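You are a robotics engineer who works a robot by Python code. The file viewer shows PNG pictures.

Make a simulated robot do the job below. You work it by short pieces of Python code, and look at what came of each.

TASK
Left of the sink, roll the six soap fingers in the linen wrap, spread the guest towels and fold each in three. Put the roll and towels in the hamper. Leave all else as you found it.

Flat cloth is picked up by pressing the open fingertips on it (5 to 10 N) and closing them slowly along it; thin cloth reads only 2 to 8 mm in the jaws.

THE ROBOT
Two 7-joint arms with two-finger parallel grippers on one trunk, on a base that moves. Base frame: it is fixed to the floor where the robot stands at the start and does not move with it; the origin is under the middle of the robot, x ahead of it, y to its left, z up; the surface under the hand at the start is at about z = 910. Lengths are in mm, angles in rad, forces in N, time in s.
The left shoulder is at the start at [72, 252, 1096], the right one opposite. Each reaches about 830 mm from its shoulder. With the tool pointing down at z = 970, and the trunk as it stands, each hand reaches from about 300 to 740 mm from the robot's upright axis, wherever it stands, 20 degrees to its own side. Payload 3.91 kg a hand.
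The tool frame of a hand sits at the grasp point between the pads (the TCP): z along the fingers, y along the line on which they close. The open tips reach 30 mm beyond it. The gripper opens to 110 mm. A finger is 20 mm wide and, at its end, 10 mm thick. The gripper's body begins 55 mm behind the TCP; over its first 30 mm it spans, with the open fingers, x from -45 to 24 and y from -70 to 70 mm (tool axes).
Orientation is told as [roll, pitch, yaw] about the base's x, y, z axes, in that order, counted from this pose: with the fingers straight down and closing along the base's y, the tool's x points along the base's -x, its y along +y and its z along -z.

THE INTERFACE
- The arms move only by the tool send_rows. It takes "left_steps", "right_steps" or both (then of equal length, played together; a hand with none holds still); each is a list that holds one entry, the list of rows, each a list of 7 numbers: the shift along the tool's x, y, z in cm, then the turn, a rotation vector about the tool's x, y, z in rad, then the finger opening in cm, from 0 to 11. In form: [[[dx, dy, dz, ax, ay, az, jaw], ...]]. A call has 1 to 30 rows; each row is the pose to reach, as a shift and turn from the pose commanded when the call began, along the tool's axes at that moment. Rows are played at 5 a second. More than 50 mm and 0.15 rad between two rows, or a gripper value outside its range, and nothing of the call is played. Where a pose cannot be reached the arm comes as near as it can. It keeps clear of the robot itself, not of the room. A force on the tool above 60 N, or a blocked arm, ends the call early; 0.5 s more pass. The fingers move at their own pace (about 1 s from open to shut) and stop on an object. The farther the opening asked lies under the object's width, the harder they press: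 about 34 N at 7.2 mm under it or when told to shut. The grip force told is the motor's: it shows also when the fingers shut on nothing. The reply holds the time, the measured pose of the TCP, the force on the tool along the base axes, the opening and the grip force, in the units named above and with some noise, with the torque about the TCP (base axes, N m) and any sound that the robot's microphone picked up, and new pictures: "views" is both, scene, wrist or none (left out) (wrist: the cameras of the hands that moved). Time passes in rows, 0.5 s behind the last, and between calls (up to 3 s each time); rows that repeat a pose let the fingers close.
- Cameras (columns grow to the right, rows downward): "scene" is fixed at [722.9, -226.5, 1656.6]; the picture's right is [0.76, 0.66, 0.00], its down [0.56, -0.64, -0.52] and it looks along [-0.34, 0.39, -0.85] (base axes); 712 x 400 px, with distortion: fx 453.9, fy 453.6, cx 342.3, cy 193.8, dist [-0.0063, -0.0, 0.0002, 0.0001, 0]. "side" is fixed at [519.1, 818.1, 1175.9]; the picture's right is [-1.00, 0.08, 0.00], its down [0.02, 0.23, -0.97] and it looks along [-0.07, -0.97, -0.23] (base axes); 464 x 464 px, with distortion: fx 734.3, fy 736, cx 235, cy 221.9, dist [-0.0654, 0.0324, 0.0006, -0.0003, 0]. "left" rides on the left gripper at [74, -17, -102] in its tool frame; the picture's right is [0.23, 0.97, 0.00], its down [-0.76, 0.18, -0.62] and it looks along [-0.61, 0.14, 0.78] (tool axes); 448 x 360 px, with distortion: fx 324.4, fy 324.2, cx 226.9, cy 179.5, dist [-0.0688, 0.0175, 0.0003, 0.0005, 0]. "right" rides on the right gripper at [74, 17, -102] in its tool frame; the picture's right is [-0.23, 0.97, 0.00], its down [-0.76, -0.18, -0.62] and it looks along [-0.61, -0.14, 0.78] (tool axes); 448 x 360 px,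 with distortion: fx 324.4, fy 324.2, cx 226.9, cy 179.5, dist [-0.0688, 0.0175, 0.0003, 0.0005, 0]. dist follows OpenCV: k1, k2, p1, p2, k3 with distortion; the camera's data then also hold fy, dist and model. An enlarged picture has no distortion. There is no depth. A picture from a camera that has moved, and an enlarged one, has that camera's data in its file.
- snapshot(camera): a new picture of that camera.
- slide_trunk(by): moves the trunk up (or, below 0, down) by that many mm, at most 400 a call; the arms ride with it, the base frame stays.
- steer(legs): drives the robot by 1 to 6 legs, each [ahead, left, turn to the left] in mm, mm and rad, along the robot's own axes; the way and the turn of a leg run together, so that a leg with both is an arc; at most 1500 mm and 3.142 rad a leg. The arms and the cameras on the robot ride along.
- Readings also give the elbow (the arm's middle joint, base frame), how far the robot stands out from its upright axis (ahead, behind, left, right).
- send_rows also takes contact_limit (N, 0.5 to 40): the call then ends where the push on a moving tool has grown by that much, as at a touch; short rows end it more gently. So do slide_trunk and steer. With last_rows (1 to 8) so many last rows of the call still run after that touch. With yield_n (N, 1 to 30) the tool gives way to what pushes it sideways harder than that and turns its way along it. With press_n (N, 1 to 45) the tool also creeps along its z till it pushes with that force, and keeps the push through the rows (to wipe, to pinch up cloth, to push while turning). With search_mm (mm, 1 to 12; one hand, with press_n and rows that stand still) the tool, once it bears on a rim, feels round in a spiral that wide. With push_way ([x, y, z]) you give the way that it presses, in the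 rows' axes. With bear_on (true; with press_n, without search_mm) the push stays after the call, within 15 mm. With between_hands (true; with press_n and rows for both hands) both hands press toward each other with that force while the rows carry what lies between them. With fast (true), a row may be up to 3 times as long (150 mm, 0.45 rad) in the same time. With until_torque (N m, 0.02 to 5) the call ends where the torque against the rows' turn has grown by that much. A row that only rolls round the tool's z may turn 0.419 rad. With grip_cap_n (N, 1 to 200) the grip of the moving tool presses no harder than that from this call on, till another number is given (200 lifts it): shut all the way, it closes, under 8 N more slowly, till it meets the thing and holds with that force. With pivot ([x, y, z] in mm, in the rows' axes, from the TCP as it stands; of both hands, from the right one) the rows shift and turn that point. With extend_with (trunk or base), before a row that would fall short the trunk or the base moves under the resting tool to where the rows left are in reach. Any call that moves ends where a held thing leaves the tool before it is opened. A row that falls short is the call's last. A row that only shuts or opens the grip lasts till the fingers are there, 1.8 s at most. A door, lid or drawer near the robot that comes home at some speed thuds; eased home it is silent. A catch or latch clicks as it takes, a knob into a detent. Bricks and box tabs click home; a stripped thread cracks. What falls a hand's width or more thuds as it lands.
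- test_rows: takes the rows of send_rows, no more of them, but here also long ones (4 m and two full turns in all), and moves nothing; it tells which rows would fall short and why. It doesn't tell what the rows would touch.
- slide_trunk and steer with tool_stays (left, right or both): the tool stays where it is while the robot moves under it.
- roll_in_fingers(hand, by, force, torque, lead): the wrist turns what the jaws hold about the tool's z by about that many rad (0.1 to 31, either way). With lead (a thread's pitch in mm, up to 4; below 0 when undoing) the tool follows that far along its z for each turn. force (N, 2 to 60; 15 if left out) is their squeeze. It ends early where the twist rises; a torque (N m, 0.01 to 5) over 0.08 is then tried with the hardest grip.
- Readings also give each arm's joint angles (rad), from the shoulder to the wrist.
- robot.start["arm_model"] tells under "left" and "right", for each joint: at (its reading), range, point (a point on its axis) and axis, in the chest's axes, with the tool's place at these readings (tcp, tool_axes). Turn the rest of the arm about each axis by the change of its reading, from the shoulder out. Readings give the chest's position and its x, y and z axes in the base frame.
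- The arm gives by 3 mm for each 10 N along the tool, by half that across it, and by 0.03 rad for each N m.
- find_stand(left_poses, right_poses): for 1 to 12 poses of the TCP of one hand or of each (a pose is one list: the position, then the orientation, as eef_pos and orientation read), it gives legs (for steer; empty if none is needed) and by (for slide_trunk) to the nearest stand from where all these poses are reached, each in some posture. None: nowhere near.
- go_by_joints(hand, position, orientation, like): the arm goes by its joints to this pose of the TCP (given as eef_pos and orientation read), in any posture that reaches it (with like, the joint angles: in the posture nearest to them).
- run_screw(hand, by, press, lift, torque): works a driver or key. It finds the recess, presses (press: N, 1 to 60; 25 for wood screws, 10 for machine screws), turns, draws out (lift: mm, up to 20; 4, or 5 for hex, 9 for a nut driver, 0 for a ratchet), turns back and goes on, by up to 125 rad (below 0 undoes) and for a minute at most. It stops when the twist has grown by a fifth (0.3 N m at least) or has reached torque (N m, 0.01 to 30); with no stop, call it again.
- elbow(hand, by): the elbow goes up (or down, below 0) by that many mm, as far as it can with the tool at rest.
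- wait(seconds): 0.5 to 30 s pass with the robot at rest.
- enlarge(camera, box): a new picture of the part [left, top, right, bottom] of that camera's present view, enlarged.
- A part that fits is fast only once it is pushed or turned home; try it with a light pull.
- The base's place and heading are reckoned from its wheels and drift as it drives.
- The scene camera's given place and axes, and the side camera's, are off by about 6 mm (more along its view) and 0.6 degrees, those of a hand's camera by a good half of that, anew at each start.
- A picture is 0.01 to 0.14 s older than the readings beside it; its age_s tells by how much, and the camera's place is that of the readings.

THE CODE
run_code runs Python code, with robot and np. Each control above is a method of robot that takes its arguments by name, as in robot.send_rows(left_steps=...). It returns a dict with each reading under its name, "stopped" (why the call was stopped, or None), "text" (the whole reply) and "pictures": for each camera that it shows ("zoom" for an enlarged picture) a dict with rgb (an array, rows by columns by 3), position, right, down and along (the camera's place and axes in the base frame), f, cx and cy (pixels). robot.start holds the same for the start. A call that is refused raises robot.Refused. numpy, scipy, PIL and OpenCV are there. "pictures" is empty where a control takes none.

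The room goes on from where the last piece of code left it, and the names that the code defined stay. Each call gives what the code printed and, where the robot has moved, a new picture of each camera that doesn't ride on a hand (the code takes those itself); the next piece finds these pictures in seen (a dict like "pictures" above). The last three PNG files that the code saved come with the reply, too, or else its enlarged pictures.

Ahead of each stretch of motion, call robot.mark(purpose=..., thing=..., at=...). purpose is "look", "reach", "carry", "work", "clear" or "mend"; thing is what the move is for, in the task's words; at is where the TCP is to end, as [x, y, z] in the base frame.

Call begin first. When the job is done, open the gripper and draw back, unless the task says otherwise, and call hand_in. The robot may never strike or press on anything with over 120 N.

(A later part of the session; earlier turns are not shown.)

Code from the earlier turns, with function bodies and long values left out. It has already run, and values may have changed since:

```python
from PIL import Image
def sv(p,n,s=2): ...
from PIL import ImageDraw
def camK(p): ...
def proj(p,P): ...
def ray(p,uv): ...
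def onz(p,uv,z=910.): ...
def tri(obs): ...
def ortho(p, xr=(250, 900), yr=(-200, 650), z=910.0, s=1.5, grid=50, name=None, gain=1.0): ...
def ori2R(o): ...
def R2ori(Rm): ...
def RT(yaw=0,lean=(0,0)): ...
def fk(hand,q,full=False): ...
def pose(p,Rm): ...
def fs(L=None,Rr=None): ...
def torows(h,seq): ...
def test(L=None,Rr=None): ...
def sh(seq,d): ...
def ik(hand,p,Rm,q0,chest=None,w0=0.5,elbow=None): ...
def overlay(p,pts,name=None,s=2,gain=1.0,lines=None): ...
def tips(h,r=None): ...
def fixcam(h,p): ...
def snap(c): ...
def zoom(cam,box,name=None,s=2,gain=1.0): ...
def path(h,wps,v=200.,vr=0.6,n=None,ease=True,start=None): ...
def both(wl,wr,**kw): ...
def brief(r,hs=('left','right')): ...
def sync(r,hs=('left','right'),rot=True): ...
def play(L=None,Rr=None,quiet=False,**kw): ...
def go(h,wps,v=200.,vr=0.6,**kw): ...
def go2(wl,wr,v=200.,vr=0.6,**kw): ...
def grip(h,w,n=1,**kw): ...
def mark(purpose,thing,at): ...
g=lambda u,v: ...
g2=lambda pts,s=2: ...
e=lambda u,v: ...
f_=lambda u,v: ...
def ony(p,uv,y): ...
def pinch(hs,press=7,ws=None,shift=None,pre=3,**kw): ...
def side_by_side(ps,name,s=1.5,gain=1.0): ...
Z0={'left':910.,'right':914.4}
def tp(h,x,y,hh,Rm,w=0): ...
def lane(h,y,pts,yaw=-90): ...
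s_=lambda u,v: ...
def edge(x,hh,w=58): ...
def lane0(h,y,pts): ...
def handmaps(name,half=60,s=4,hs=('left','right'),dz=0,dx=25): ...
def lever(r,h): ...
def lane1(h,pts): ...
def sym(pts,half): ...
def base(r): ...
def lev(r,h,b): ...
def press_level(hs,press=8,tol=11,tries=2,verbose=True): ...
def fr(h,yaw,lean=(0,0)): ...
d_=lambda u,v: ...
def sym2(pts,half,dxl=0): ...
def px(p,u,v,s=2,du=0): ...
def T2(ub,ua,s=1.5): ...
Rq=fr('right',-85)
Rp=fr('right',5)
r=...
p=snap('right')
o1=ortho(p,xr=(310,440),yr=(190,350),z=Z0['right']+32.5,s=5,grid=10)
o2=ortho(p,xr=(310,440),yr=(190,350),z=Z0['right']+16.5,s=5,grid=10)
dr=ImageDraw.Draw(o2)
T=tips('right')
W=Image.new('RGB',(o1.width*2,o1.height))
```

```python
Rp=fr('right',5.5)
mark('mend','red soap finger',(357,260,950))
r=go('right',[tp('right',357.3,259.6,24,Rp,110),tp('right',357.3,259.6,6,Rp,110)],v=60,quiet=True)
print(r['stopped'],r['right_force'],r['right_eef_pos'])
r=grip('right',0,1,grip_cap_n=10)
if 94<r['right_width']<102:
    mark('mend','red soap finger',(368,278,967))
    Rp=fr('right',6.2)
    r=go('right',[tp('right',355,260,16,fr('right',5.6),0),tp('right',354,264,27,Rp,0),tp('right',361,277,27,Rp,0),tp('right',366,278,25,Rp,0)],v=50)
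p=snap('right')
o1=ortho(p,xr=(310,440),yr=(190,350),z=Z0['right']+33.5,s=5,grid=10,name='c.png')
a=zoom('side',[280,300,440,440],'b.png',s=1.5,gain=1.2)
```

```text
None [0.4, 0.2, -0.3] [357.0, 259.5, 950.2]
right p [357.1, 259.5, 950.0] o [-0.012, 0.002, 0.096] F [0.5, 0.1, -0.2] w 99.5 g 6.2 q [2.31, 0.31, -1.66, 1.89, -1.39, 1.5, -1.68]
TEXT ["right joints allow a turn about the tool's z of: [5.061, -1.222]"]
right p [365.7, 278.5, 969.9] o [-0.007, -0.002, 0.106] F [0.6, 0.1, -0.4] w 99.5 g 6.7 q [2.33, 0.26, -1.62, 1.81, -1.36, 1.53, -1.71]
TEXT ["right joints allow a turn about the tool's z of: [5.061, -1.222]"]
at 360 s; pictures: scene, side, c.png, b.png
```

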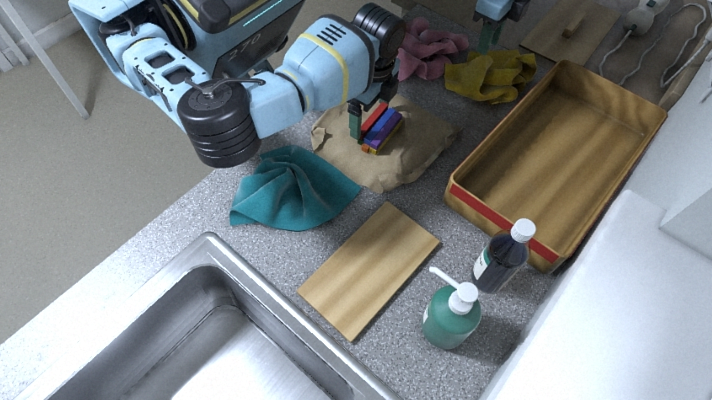

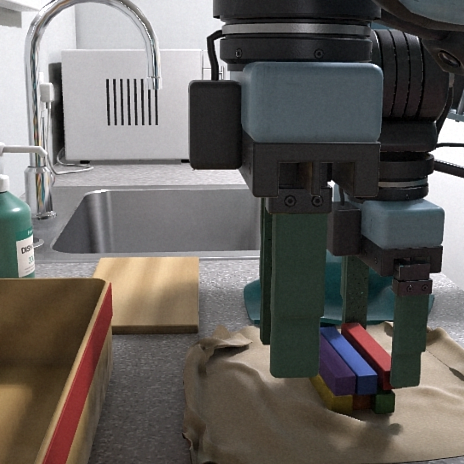

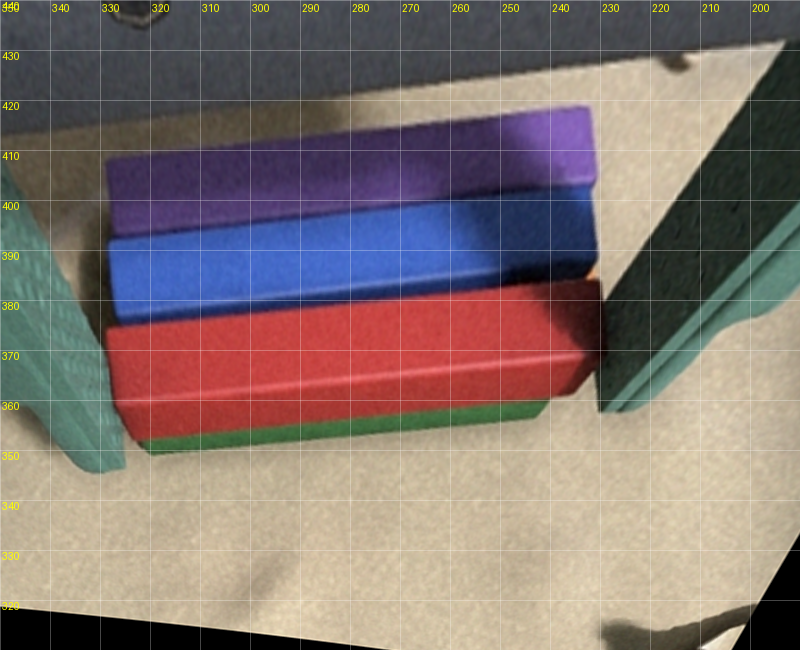

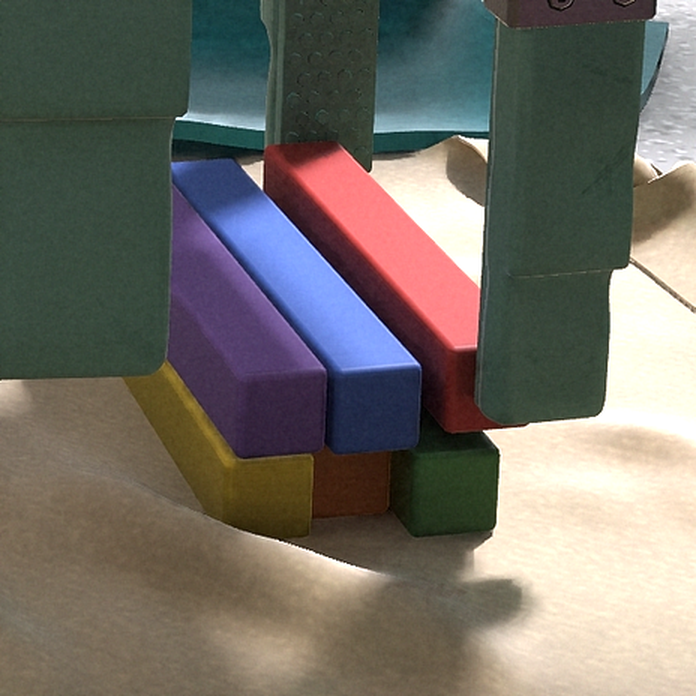

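```python
r=go('right',[tp('right',368.3,278.5,24,Rp,0),tp('right',368.8,278.5,22.3,Rp,0)],v=20,quiet=True)
r=grip('right',110,1,quiet=True)
mark('mend','six soap fingers',(390,279,985))
Rq=fr('right',-84)
r=go('right',[tp('right',369,278.5,42,Rp,110),tp('right',379,279,50,fr('right',-35),95),tp('right',390,279,41,Rq,70)],v=100,vr=0.68)
p=snap('right')
o1=ortho(p,xr=(330,450),yr=(190,350),z=Z0['right']+32.5,s=5,grid=10,name='c.png')
a=zoom('side',[280,300,440,440],'b.png',s=1.5,gain=1.2)
b=zoom('scene',[300,70,480,200],None,s=1.5,gain=1.2)
o=ortho(b,xr=(230,560),yr=(120,440),z=913,s=3,grid=20,name='a.png',gain=1.15)
```

```text
right p [389.8, 278.6, 986.0] o [-0.005, -0.007, -1.471] F [0.4, -0.1, -0.4] w 70.6 g 0.0 q [2.46, 0.23, -1.75, 1.7, -1.23, 1.45, -0.25]
TEXT ["right joints allow a turn about the tool's z of: [3.665, -2.793]"]
at 365 s; pictures: scene, side, c.png, b.png, a.png
```

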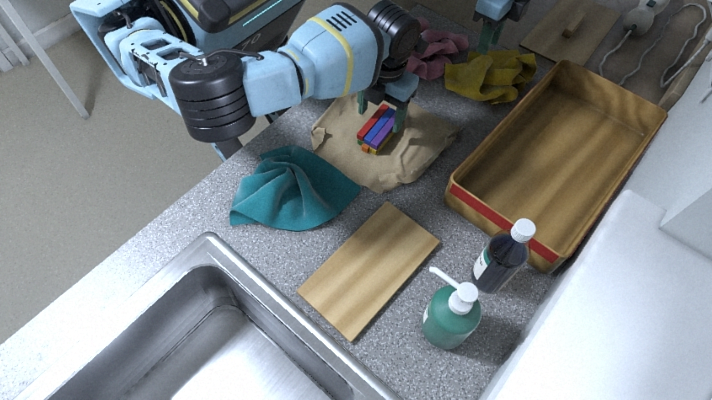

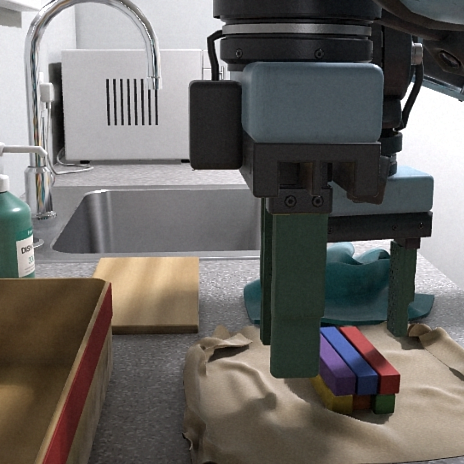

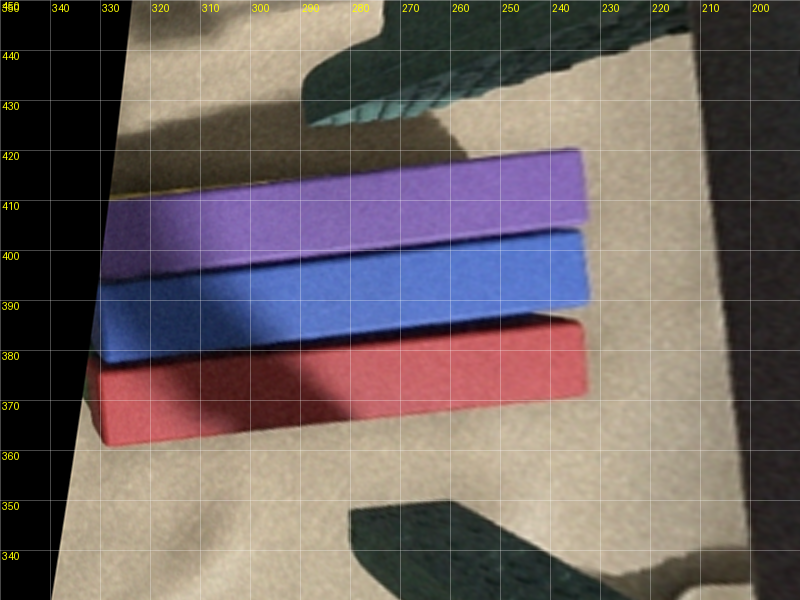

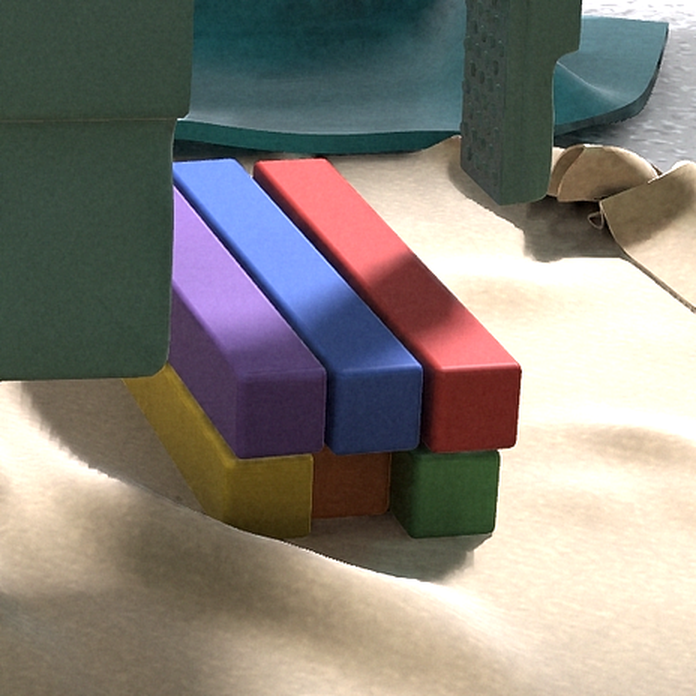

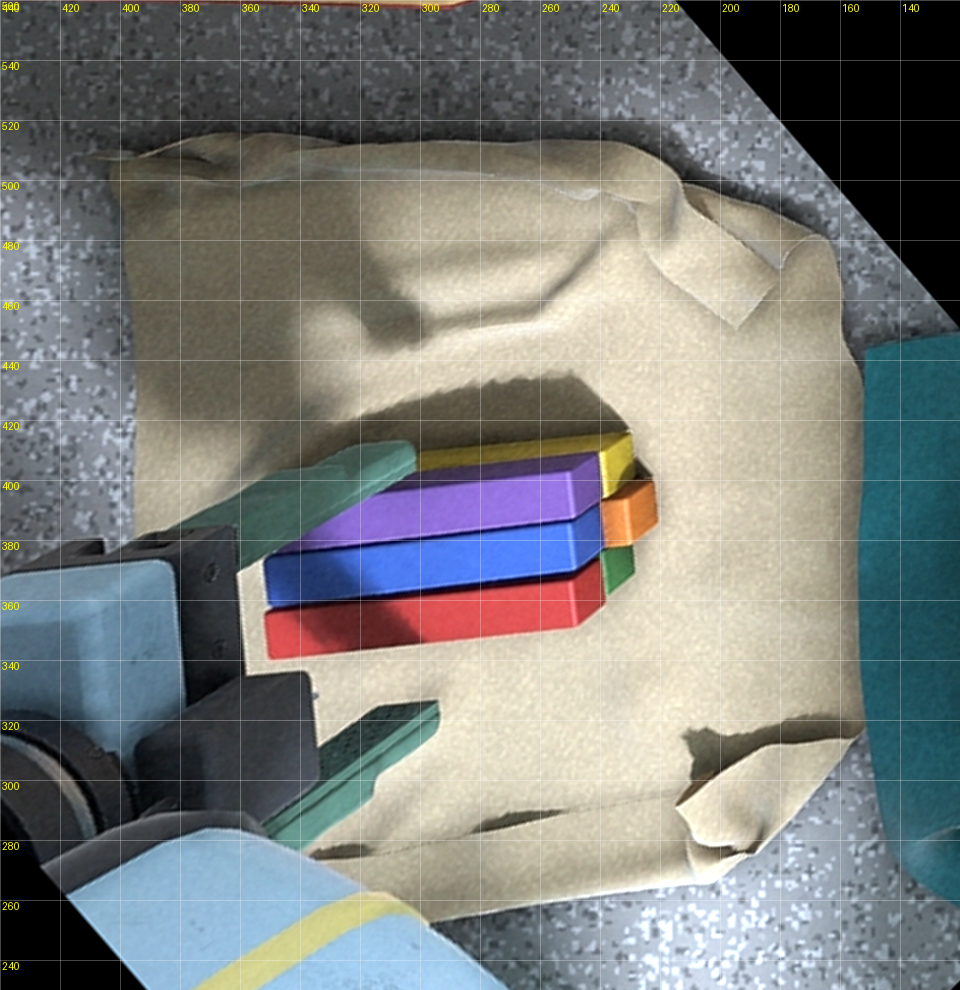

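```python
mark('mend','six soap fingers',(391,280,948))
r=go('right',[tp('right',391.3,280,25,Rq,66),tp('right',391.3,280,3.0,Rq,66)],v=80,quiet=True)
print(r['stopped'],r['right_force'],r['right_width'])
if not r['stopped']:
    r=grip('right',0,1,grip_cap_n=20)
a=zoom('side',[280,300,440,440],'b.png',s=1.5,gain=1.2)
```

```text
None [0.4, 0.1, -0.2] 67.7
right p [390.7, 279.7, 947.5] o [-0.005, -0.007, -1.461] F [0.0, 0.1, -0.2] w 47.4 g 20.0 q [2.4, 0.22, -1.79, 1.72, -1.3, 1.4, -0.24]
TEXT ["right joints allow a turn about the tool's z of: [3.665, -2.793]"]
at 372 s; pictures: scene, side, b.png
```

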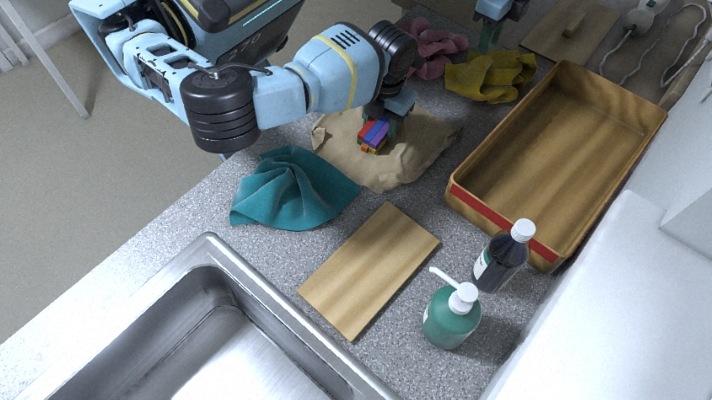

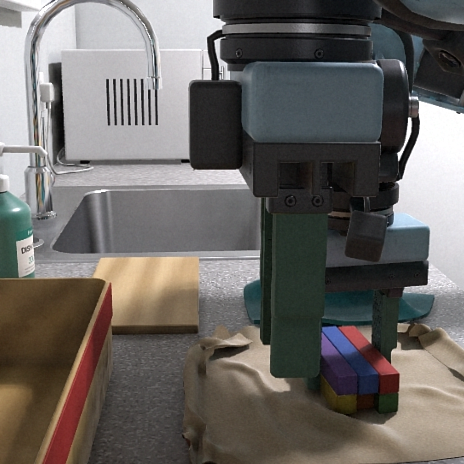

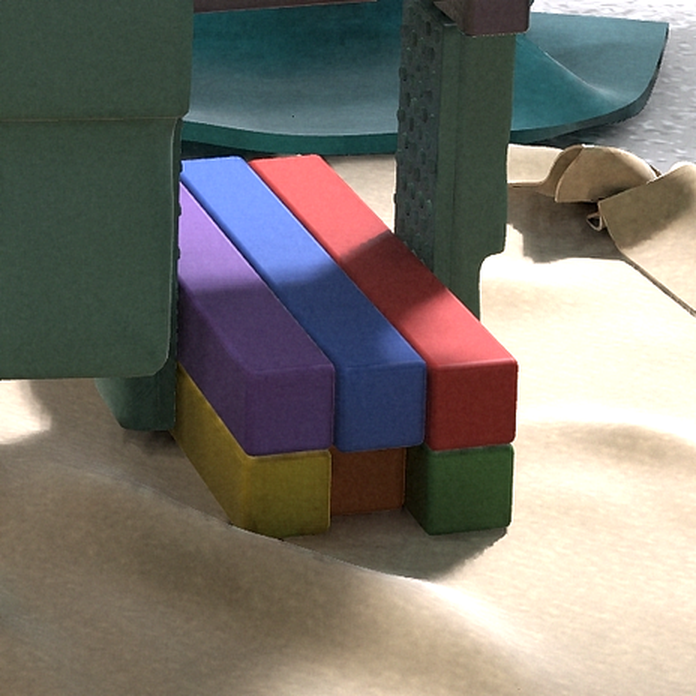

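```python
mark('mend','six soap fingers',(420,281,948))
Rq2=fr('right',-86)
r=go('right',[tp('right',393,280,10,Rq,0),tp('right',416,281,10.5,Rq2,0),tp('right',420,281,7,Rq2,0),tp('right',420,281,3.0,Rq2,0)],v=55)
a=zoom('side',[240,290,420,450],'b.png',s=1.5,gain=1.2)
```

```text
right p [419.1, 281.1, 947.8] o [0.003, -0.008, -1.499] F [0.1, -0.1, -1.0] w 47.4 g 19.6 q [2.39, 0.2, -1.8, 1.61, -1.29, 1.4, -0.29]
TEXT ["right joints allow a turn about the tool's z of: [3.84, -2.618]"]
at 376 s; pictures: scene, side, b.png
```

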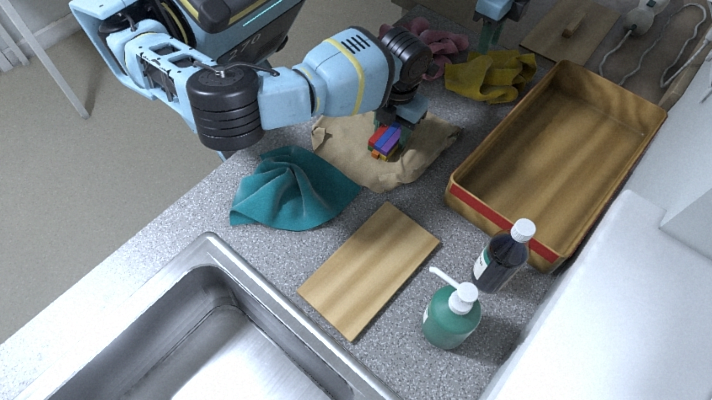

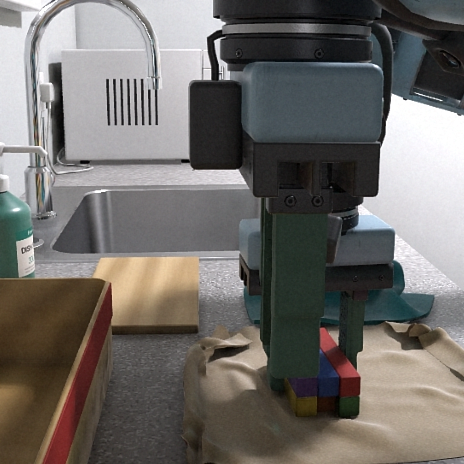

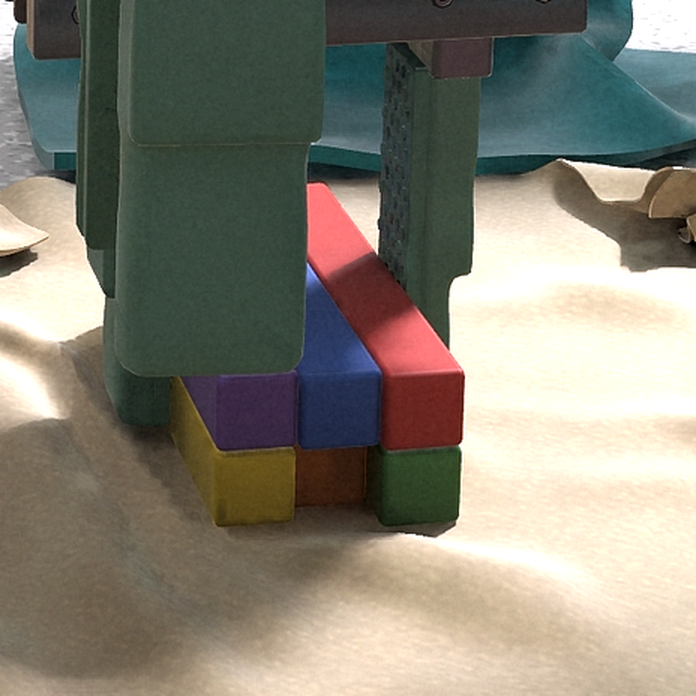

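```python
r=play(Rr=[tp('right',420,281,2.2,Rq2,0),tp('right',420,281,2.2,Rq2,57)],quiet=True)
mark('reach','linen wrap',(500,298,985))
r=go('right',[tp('right',420,281,42,Rq2,58),tp('right',440,262,58,fr('right',-60),45)],v=110,vr=0.68,quiet=True)
Ra4=fr('left',0); Rb4=fr('right',0)
wl=[tp('left',490,450,95,Ra4,28),tp('left',505,385,42,Ra4,28)]
wr=[tp('right',475,228,60,fr('right',-28),32),tp('right',495,213,42,Rb4,28)]
r=go2(wl,wr,v=150,vr=0.68)
P=handmaps('c.png',half=60,s=5,dz=10,dx=0)
side_by_side([P['left'],P['right']],'a.png',s=1.8,gain=1.1)
a=zoom('side',[150,250,440,464],'b.png',s=1.5)
```

```text
left p [504.2, 383.7, 982.1] o [0.023, -0.003, -0.007] F [0.4, 0.1, -0.5] w 27.8 g 0.1 q [2.3, 0.37, -1.65, 1.4, 1.74, -1.62, 1.02]
right p [494.2, 212.9, 986.6] o [-0.009, -0.002, 0.004] F [0.3, 0.0, -0.2] w 27.6 g 0.1 q [2.33, 0.3, -1.67, 1.4, -1.36, 1.59, -2.07]
TEXT ["left joints allow a turn about the tool's z of: [4.014, -1.92]", "right joints allow a turn about the tool's z of: [5.411, -0.873]"]
at 383 s; pictures: scene, side, c.png, a.png, b.png
```

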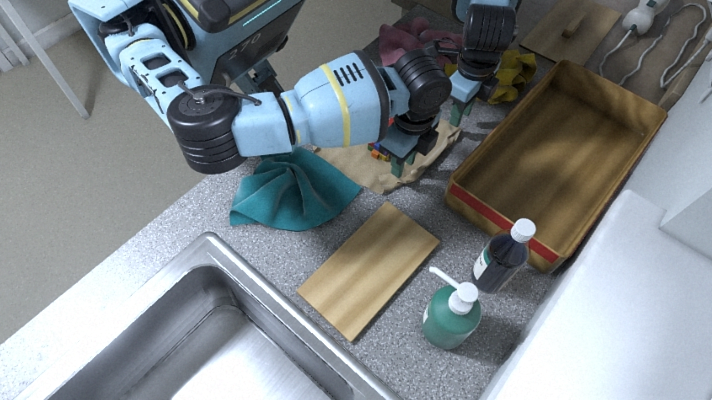

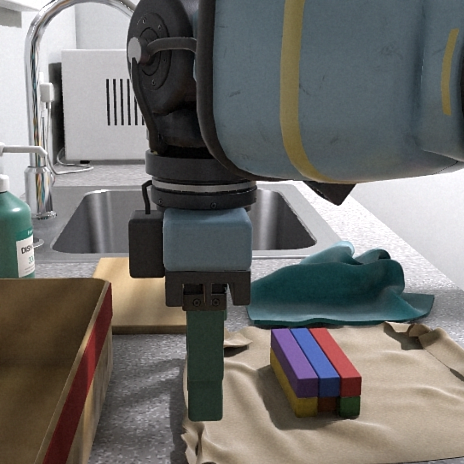

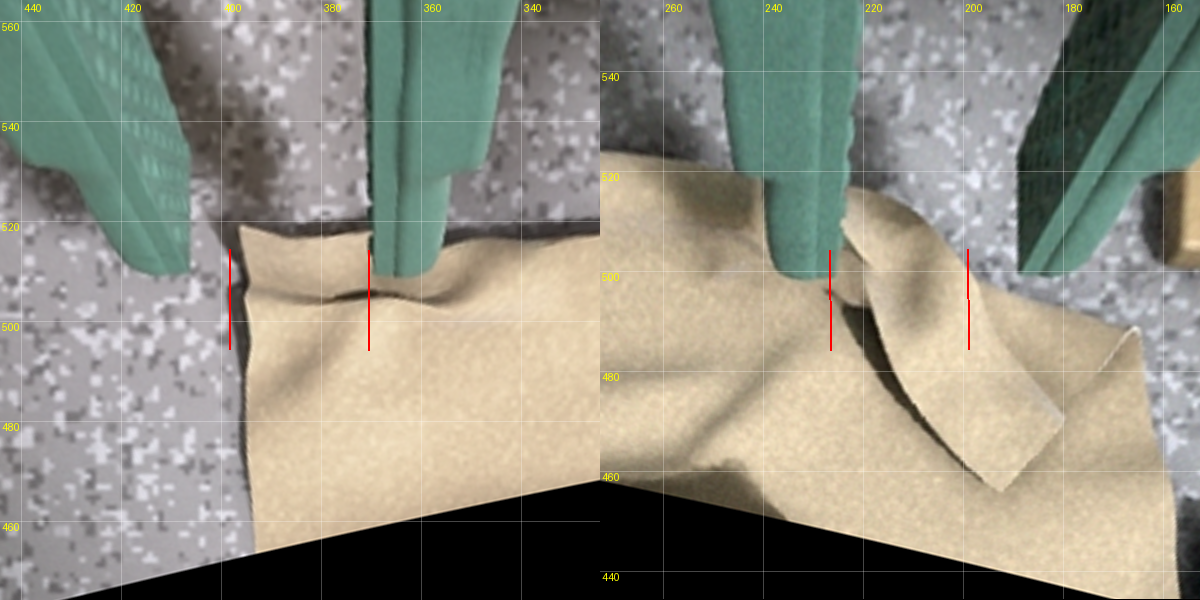

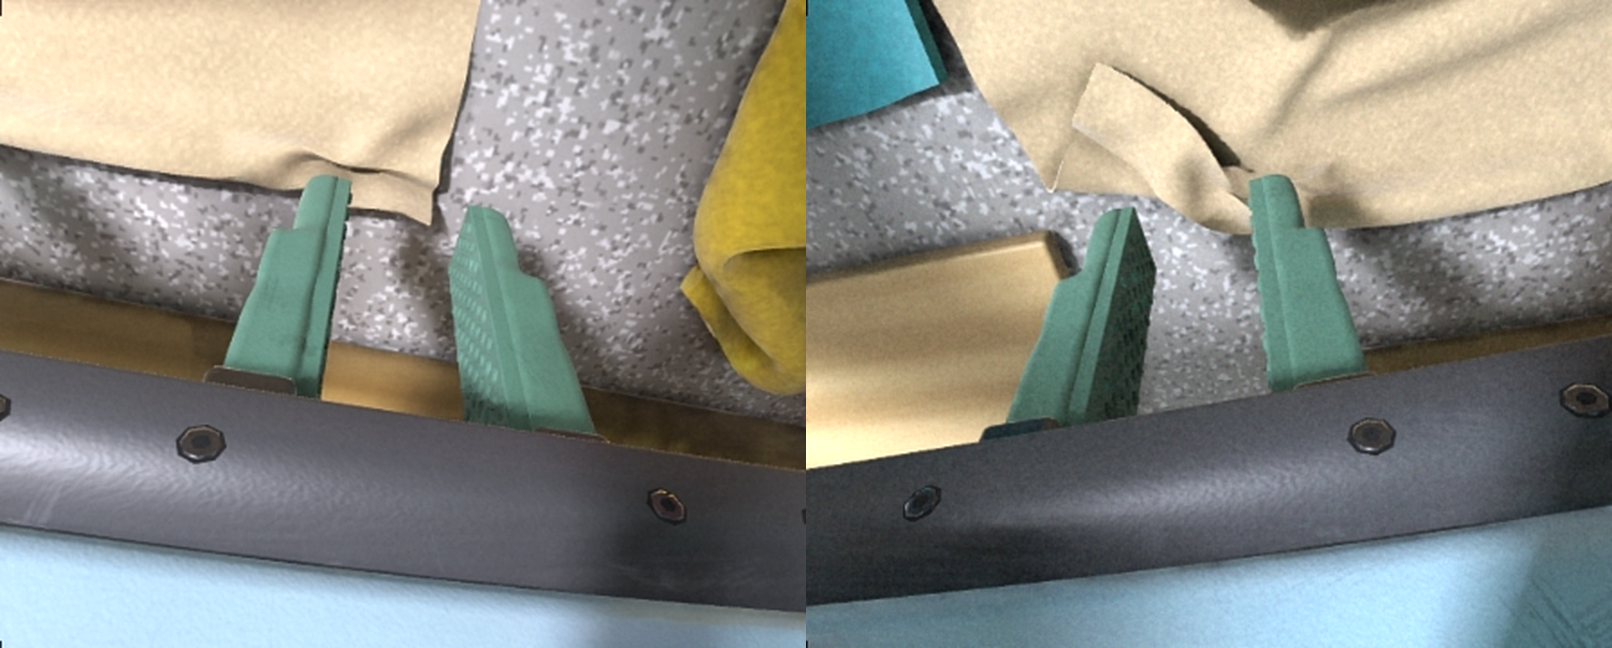

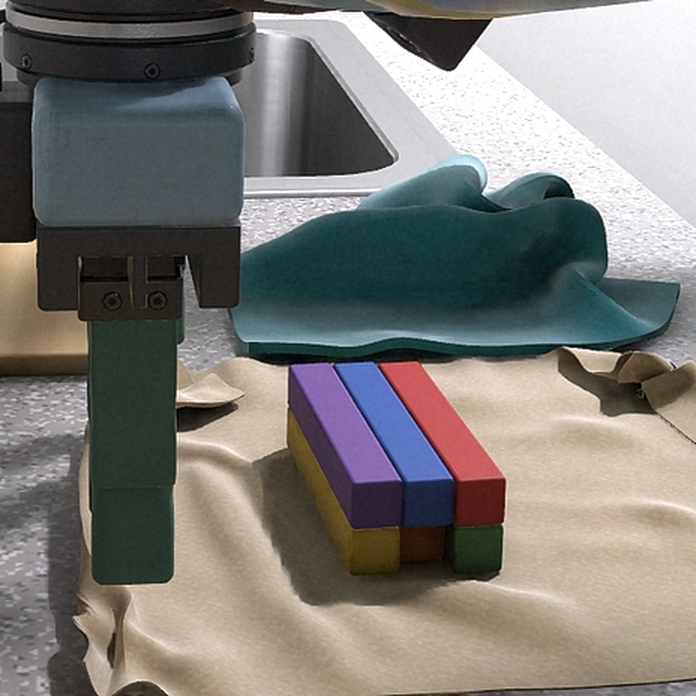

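```python
mark('reach','linen wrap',(504,298,943))
r=go2([tp('left',512,385,20,Ra4,28),tp('left',512,385,0.8,Ra4,28)],[tp('right',500,212,20,Rb4,28),tp('right',500,212,2.5,Rb4,28)],v=70,quiet=True)
print(r['stopped'],r['left_force'],r['right_force'])
if not r['stopped']:
    L=[tp('left',512,385-1.5*i,0.8,Ra4,w) for i,w in enumerate((19,10,0,0))]; Rr=[tp('right',500,212+1.0*i,2.5,Rb4,w) for i,w in enumerate((19,10,0,0))]
    r=play(L,Rr,grip_cap_n=15)
side_by_side([snap('left'),snap('right')],'a.png',s=1.8,gain=1.1)
```

```text
None [0.3, -0.3, -0.6] [0.4, 0.1, 0.4]
left p [511.0, 378.8, 941.3] o [0.021, -0.004, -0.007] F [0.2, -0.1, -0.3] w 1.6 g 14.5 q [2.23, 0.36, -1.67, 1.39, 1.69, -1.56, 1.02]
right p [499.4, 215.1, 947.5] o [-0.009, -0.002, 0.002] F [0.1, 0.0, 0.6] w 2.6 g 18.0 q [2.26, 0.3, -1.69, 1.39, -1.41, 1.54, -2.06]
TEXT ["left joints allow a turn about the tool's z of: [4.014, -1.92]", "right joints allow a turn about the tool's z of: [5.411, -0.873]"]
at 386 s; pictures: scene, side, a.png
```

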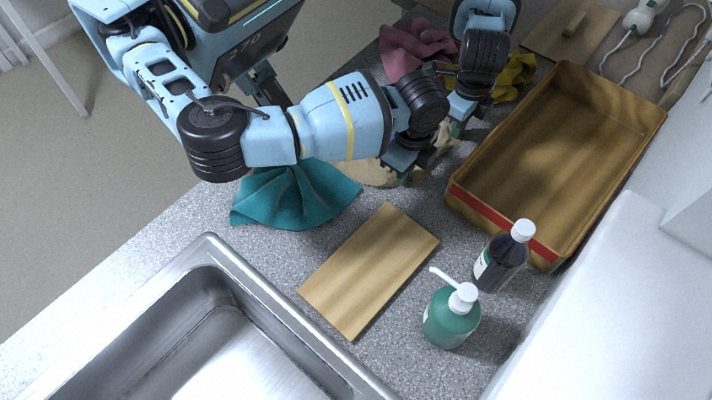

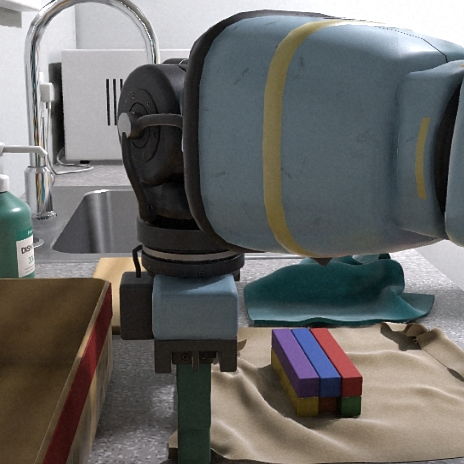

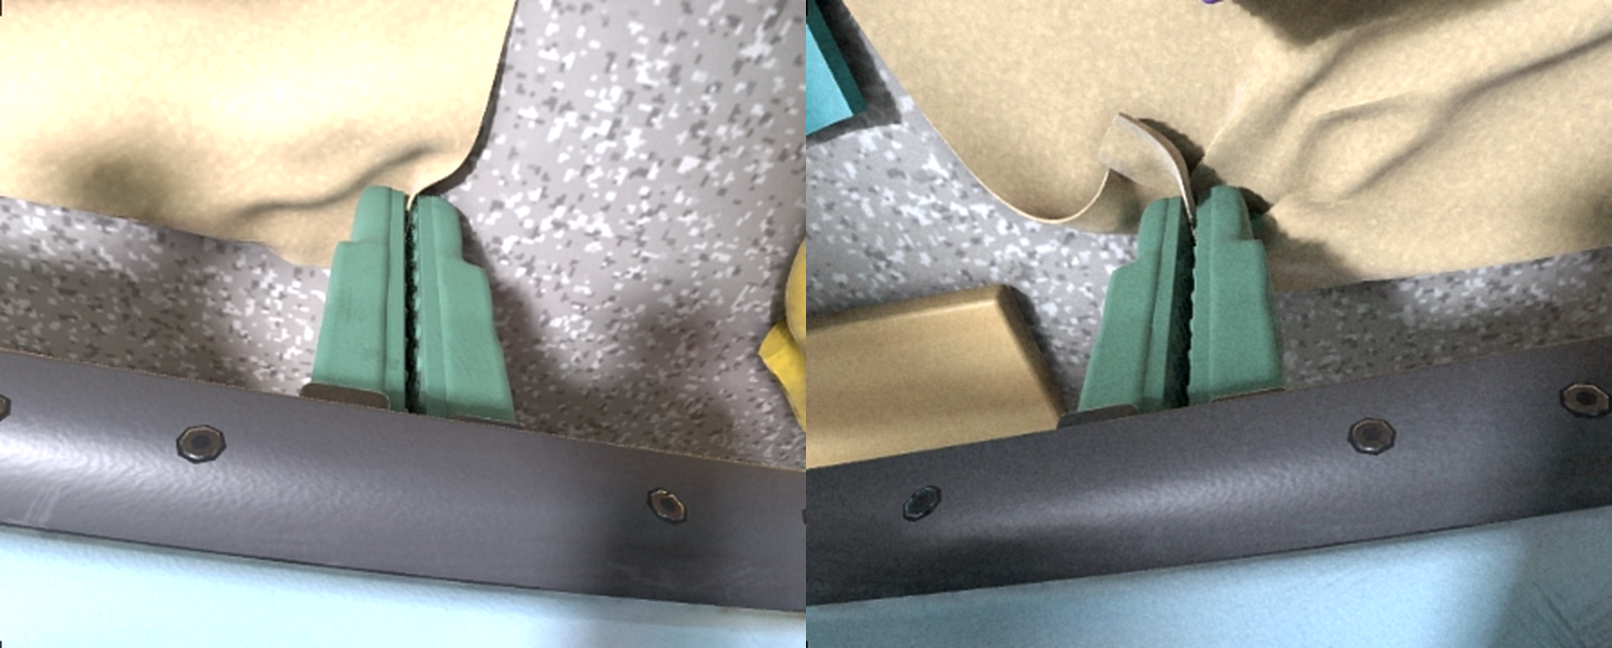

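```python
mark('work','linen wrap',(460,297,995))
r=go2([tp('left',498,379,26,Ra4),tp('left',458,377,52,Ra4)],[tp('right',490,214,22,Rb4),tp('right',462,212,48,Rb4)],v=60)
side_by_side([snap('left'),snap('right')],'a.png',s=1.8,gain=1.1)
a=zoom('side',[150,250,440,464],'b.png',s=1.5)
b=zoom('scene',[330,90,480,210],'c.png',s=1.5,gain=1.2)
```

```text
left p [457.9, 376.0, 992.7] o [0.022, -0.005, -0.005] F [0.3, -0.3, -0.5] w 1.6 g 14.8 q [2.32, 0.43, -1.62, 1.61, 1.76, -1.63, 1.17]
right p [461.0, 212.2, 992.7] o [-0.009, -0.004, 0.004] F [0.4, 0.1, -0.3] w 2.6 g 18.2 q [2.34, 0.36, -1.64, 1.55, -1.35, 1.59, -1.96]
TEXT ["left joints allow a turn about the tool's z of: [4.189, -2.269]", "right joints allow a turn about the tool's z of: [5.411, -1.047]"]
at 388 s; pictures: scene, side, a.png, b.png, c.png
```

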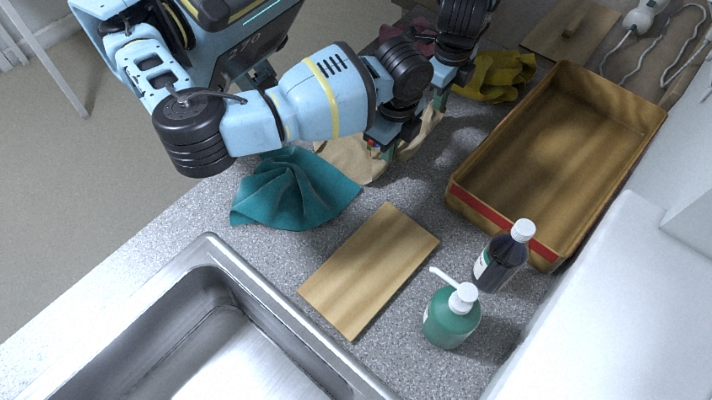

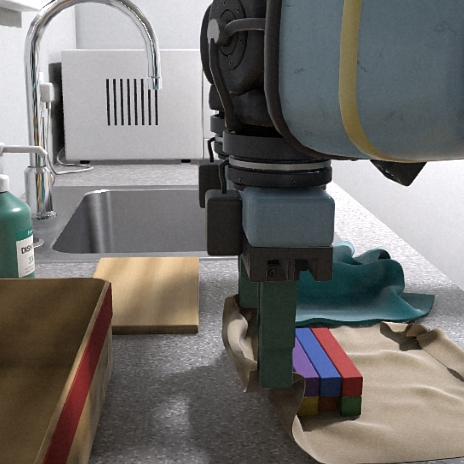

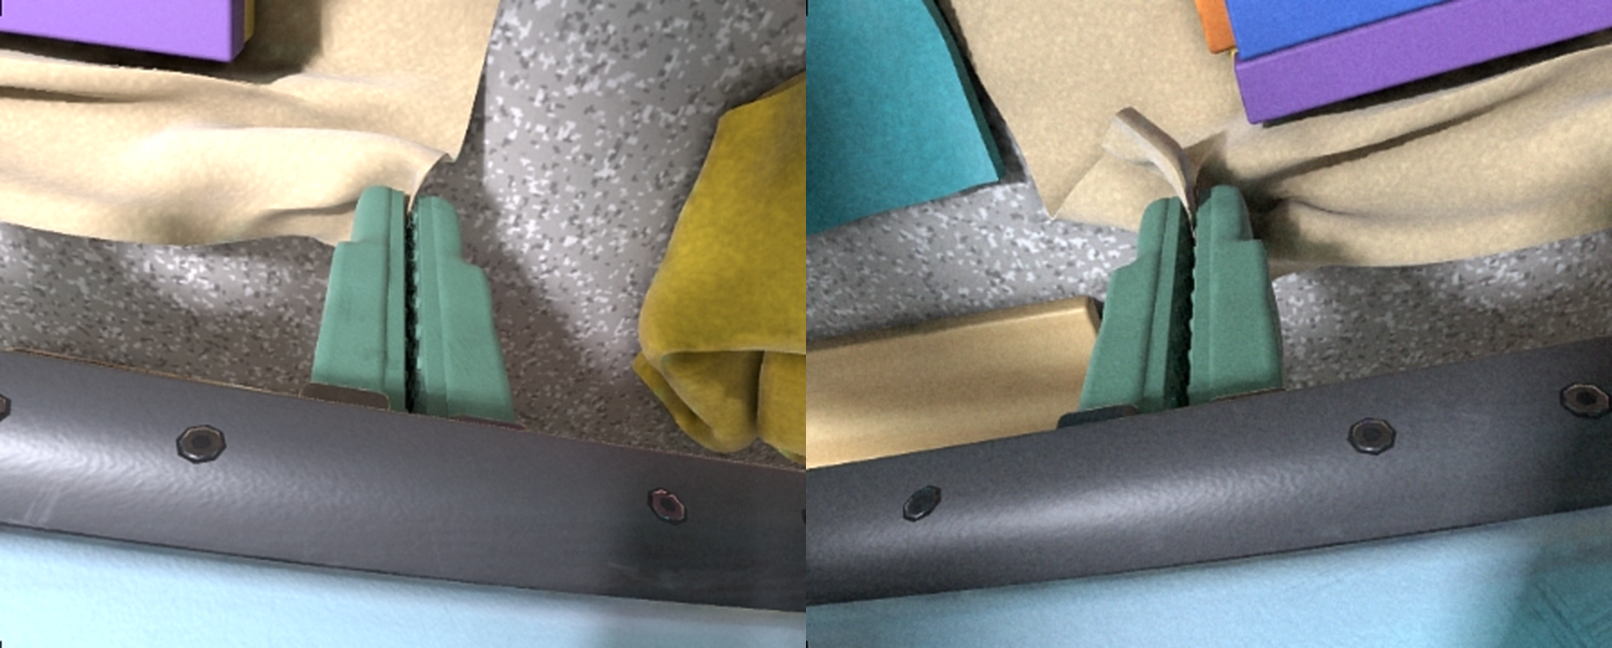

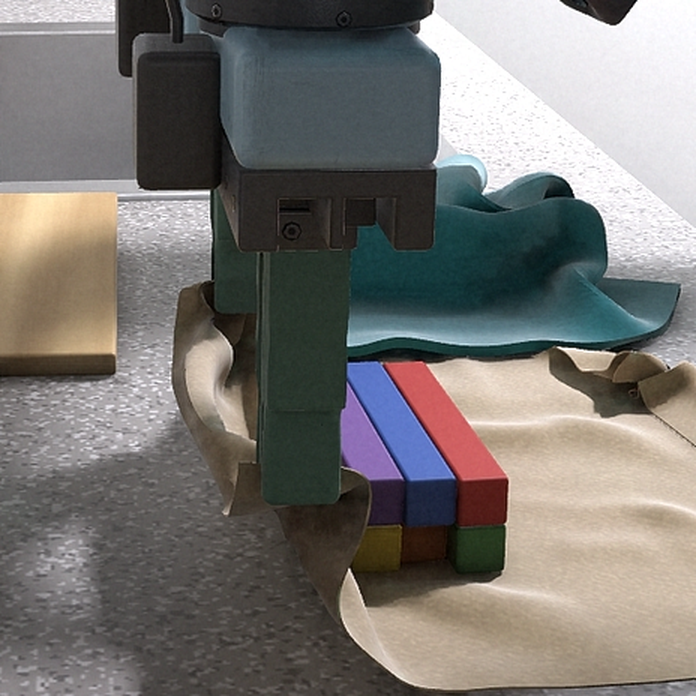

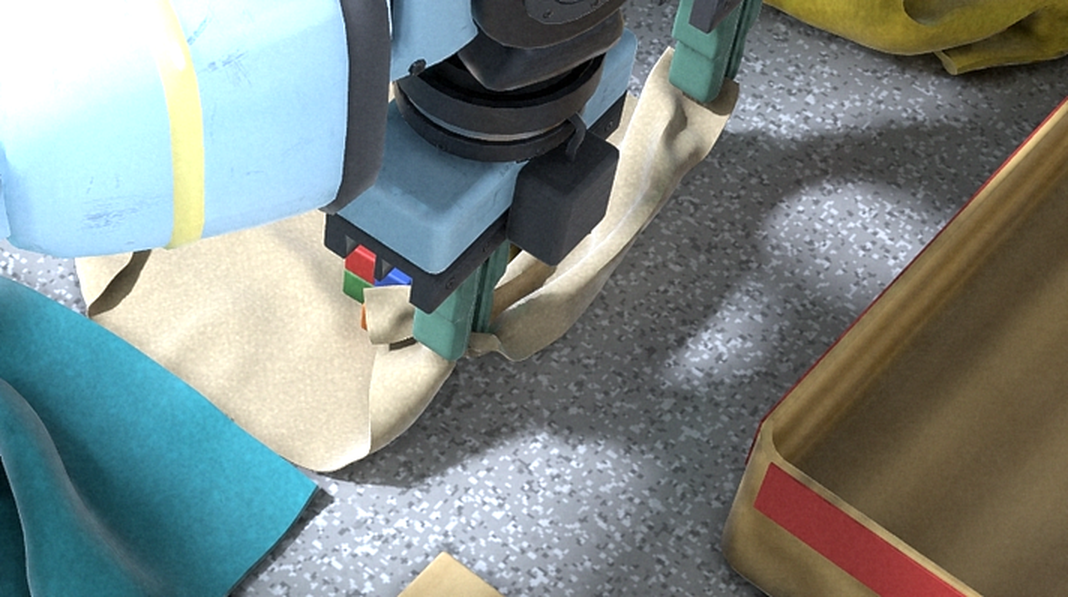

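```python
mark('work','linen wrap',(415,293,990))
r=go2([tp('left',435,375,56,Ra4),tp('left',410,374,48,Ra4)],[tp('right',442,211,52,Rb4),tp('right',420,210,46,Rb4)],v=45)
side_by_side([snap('left'),snap('right')],'a.png',s=1.8,gain=1.1)
a=zoom('side',[220,280,420,464],'b.png',s=1.5,gain=1.2)
b=zoom('scene',[330,90,480,210],'c.png',s=1.5,gain=1.2)
```

```text
left p [409.0, 372.9, 988.1] o [0.02, 0.0, -0.007] F [0.1, -0.1, -0.6] w 1.6 g 14.4 q [2.34, 0.48, -1.62, 1.8, 1.79, -1.6, 1.32]
right p [418.9, 210.0, 991.1] o [-0.009, -0.005, 0.003] F [0.6, 0.0, -0.2] w 2.6 g 18.2 q [2.37, 0.42, -1.65, 1.74, -1.33, 1.57, -1.84]
TEXT ["left joints allow a turn about the tool's z of: [4.363, -1.745]", "right joints allow a turn about the tool's z of: [5.236, -1.047]"]
at 390 s; pictures: scene, side, a.png, b.png, c.png
```

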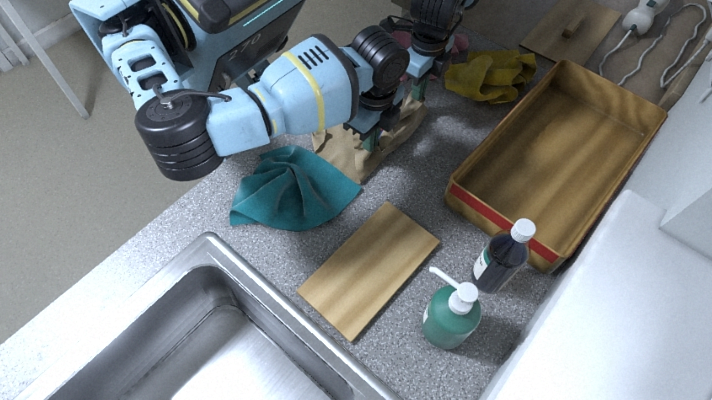

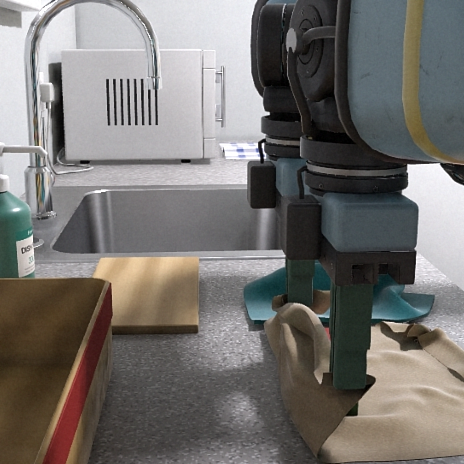

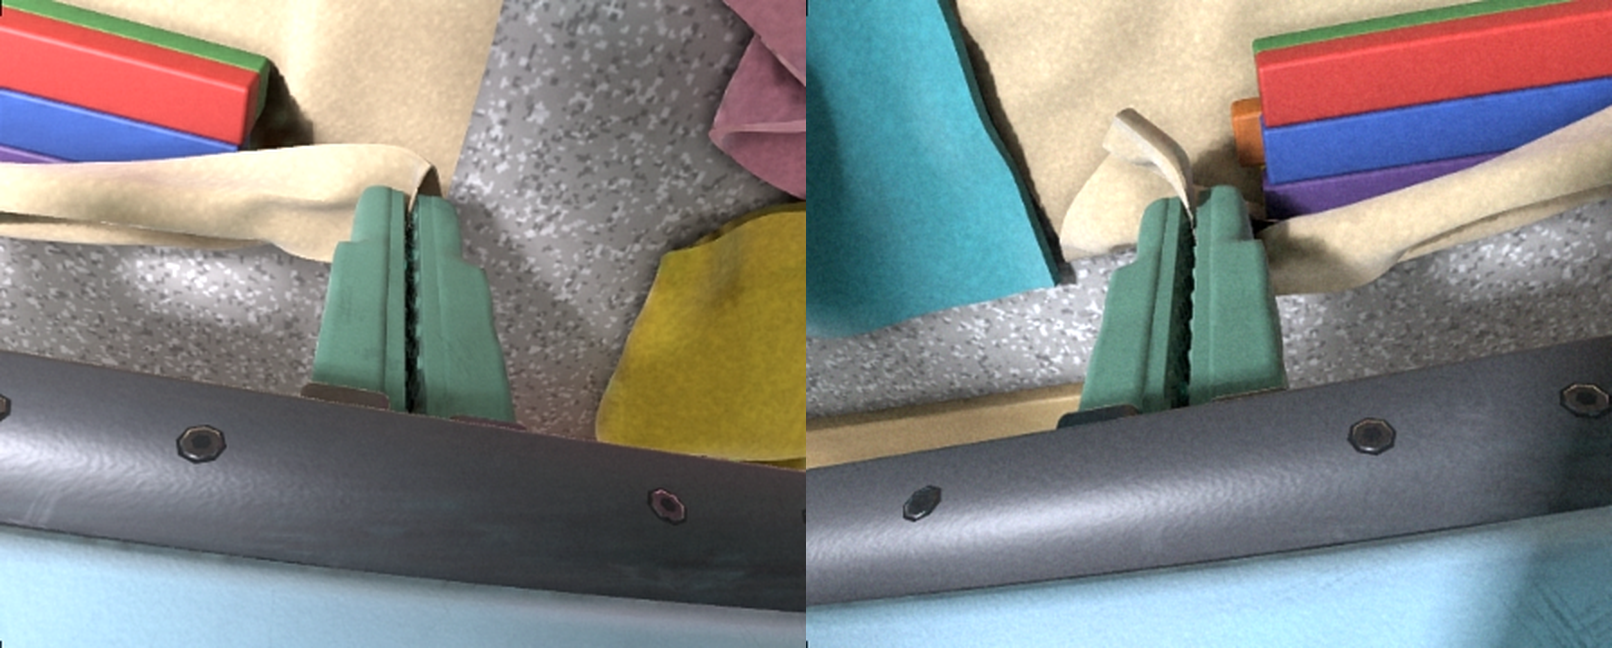

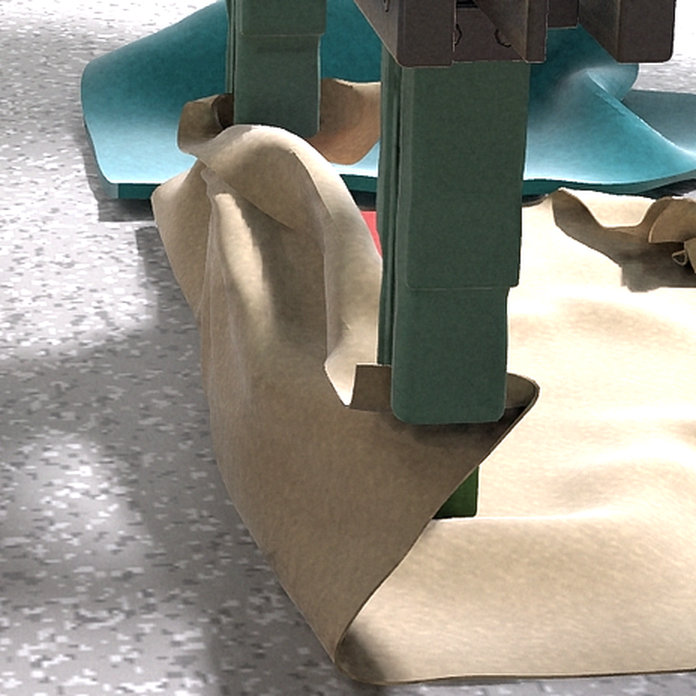

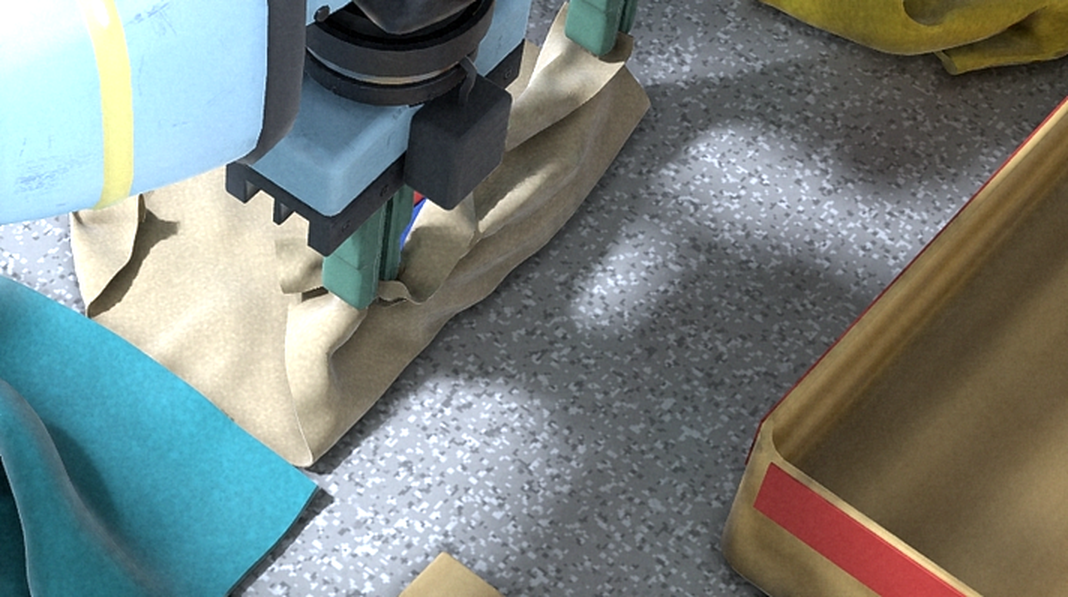

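```python
mark('work','linen wrap',(392,292,980))
r=go2([tp('left',398,375,44,fr('left',0,(-6,0))),tp('left',389,375,38,fr('left',0,(-12,0)))],[tp('right',408,207,43,fr('right',0,(-6,0))),tp('right',399,205,38,fr('right',0,(-12,0)))],v=30,vr=0.3)
side_by_side([snap('left'),snap('right')],'a.png',s=1.8,gain=1.1)
a=zoom('side',[220,280,420,464],'b.png',s=1.5,gain=1.2)
b=zoom('scene',[330,90,480,210],'c.png',s=1.5,gain=1.2)
```

```text
left p [382.4, 374.0, 977.2] o [0.025, -0.211, -0.012] F [0.5, -0.3, -0.7] w 1.6 g 14.2 q [2.37, 0.52, -1.64, 2.06, 1.59, -1.53, 1.52]
right p [393.1, 204.8, 981.9] o [-0.01, -0.206, 0.002] F [0.7, 0.1, -0.4] w 2.6 g 18.2 q [2.4, 0.48, -1.68, 2.0, -1.52, 1.49, -1.63]
TEXT ["left joints allow a turn about the tool's z of: [4.363, -1.396]", "right joints allow a turn about the tool's z of: [4.712, -1.222]"]
at 392 s; pictures: scene, side, a.png, b.png, c.png
```

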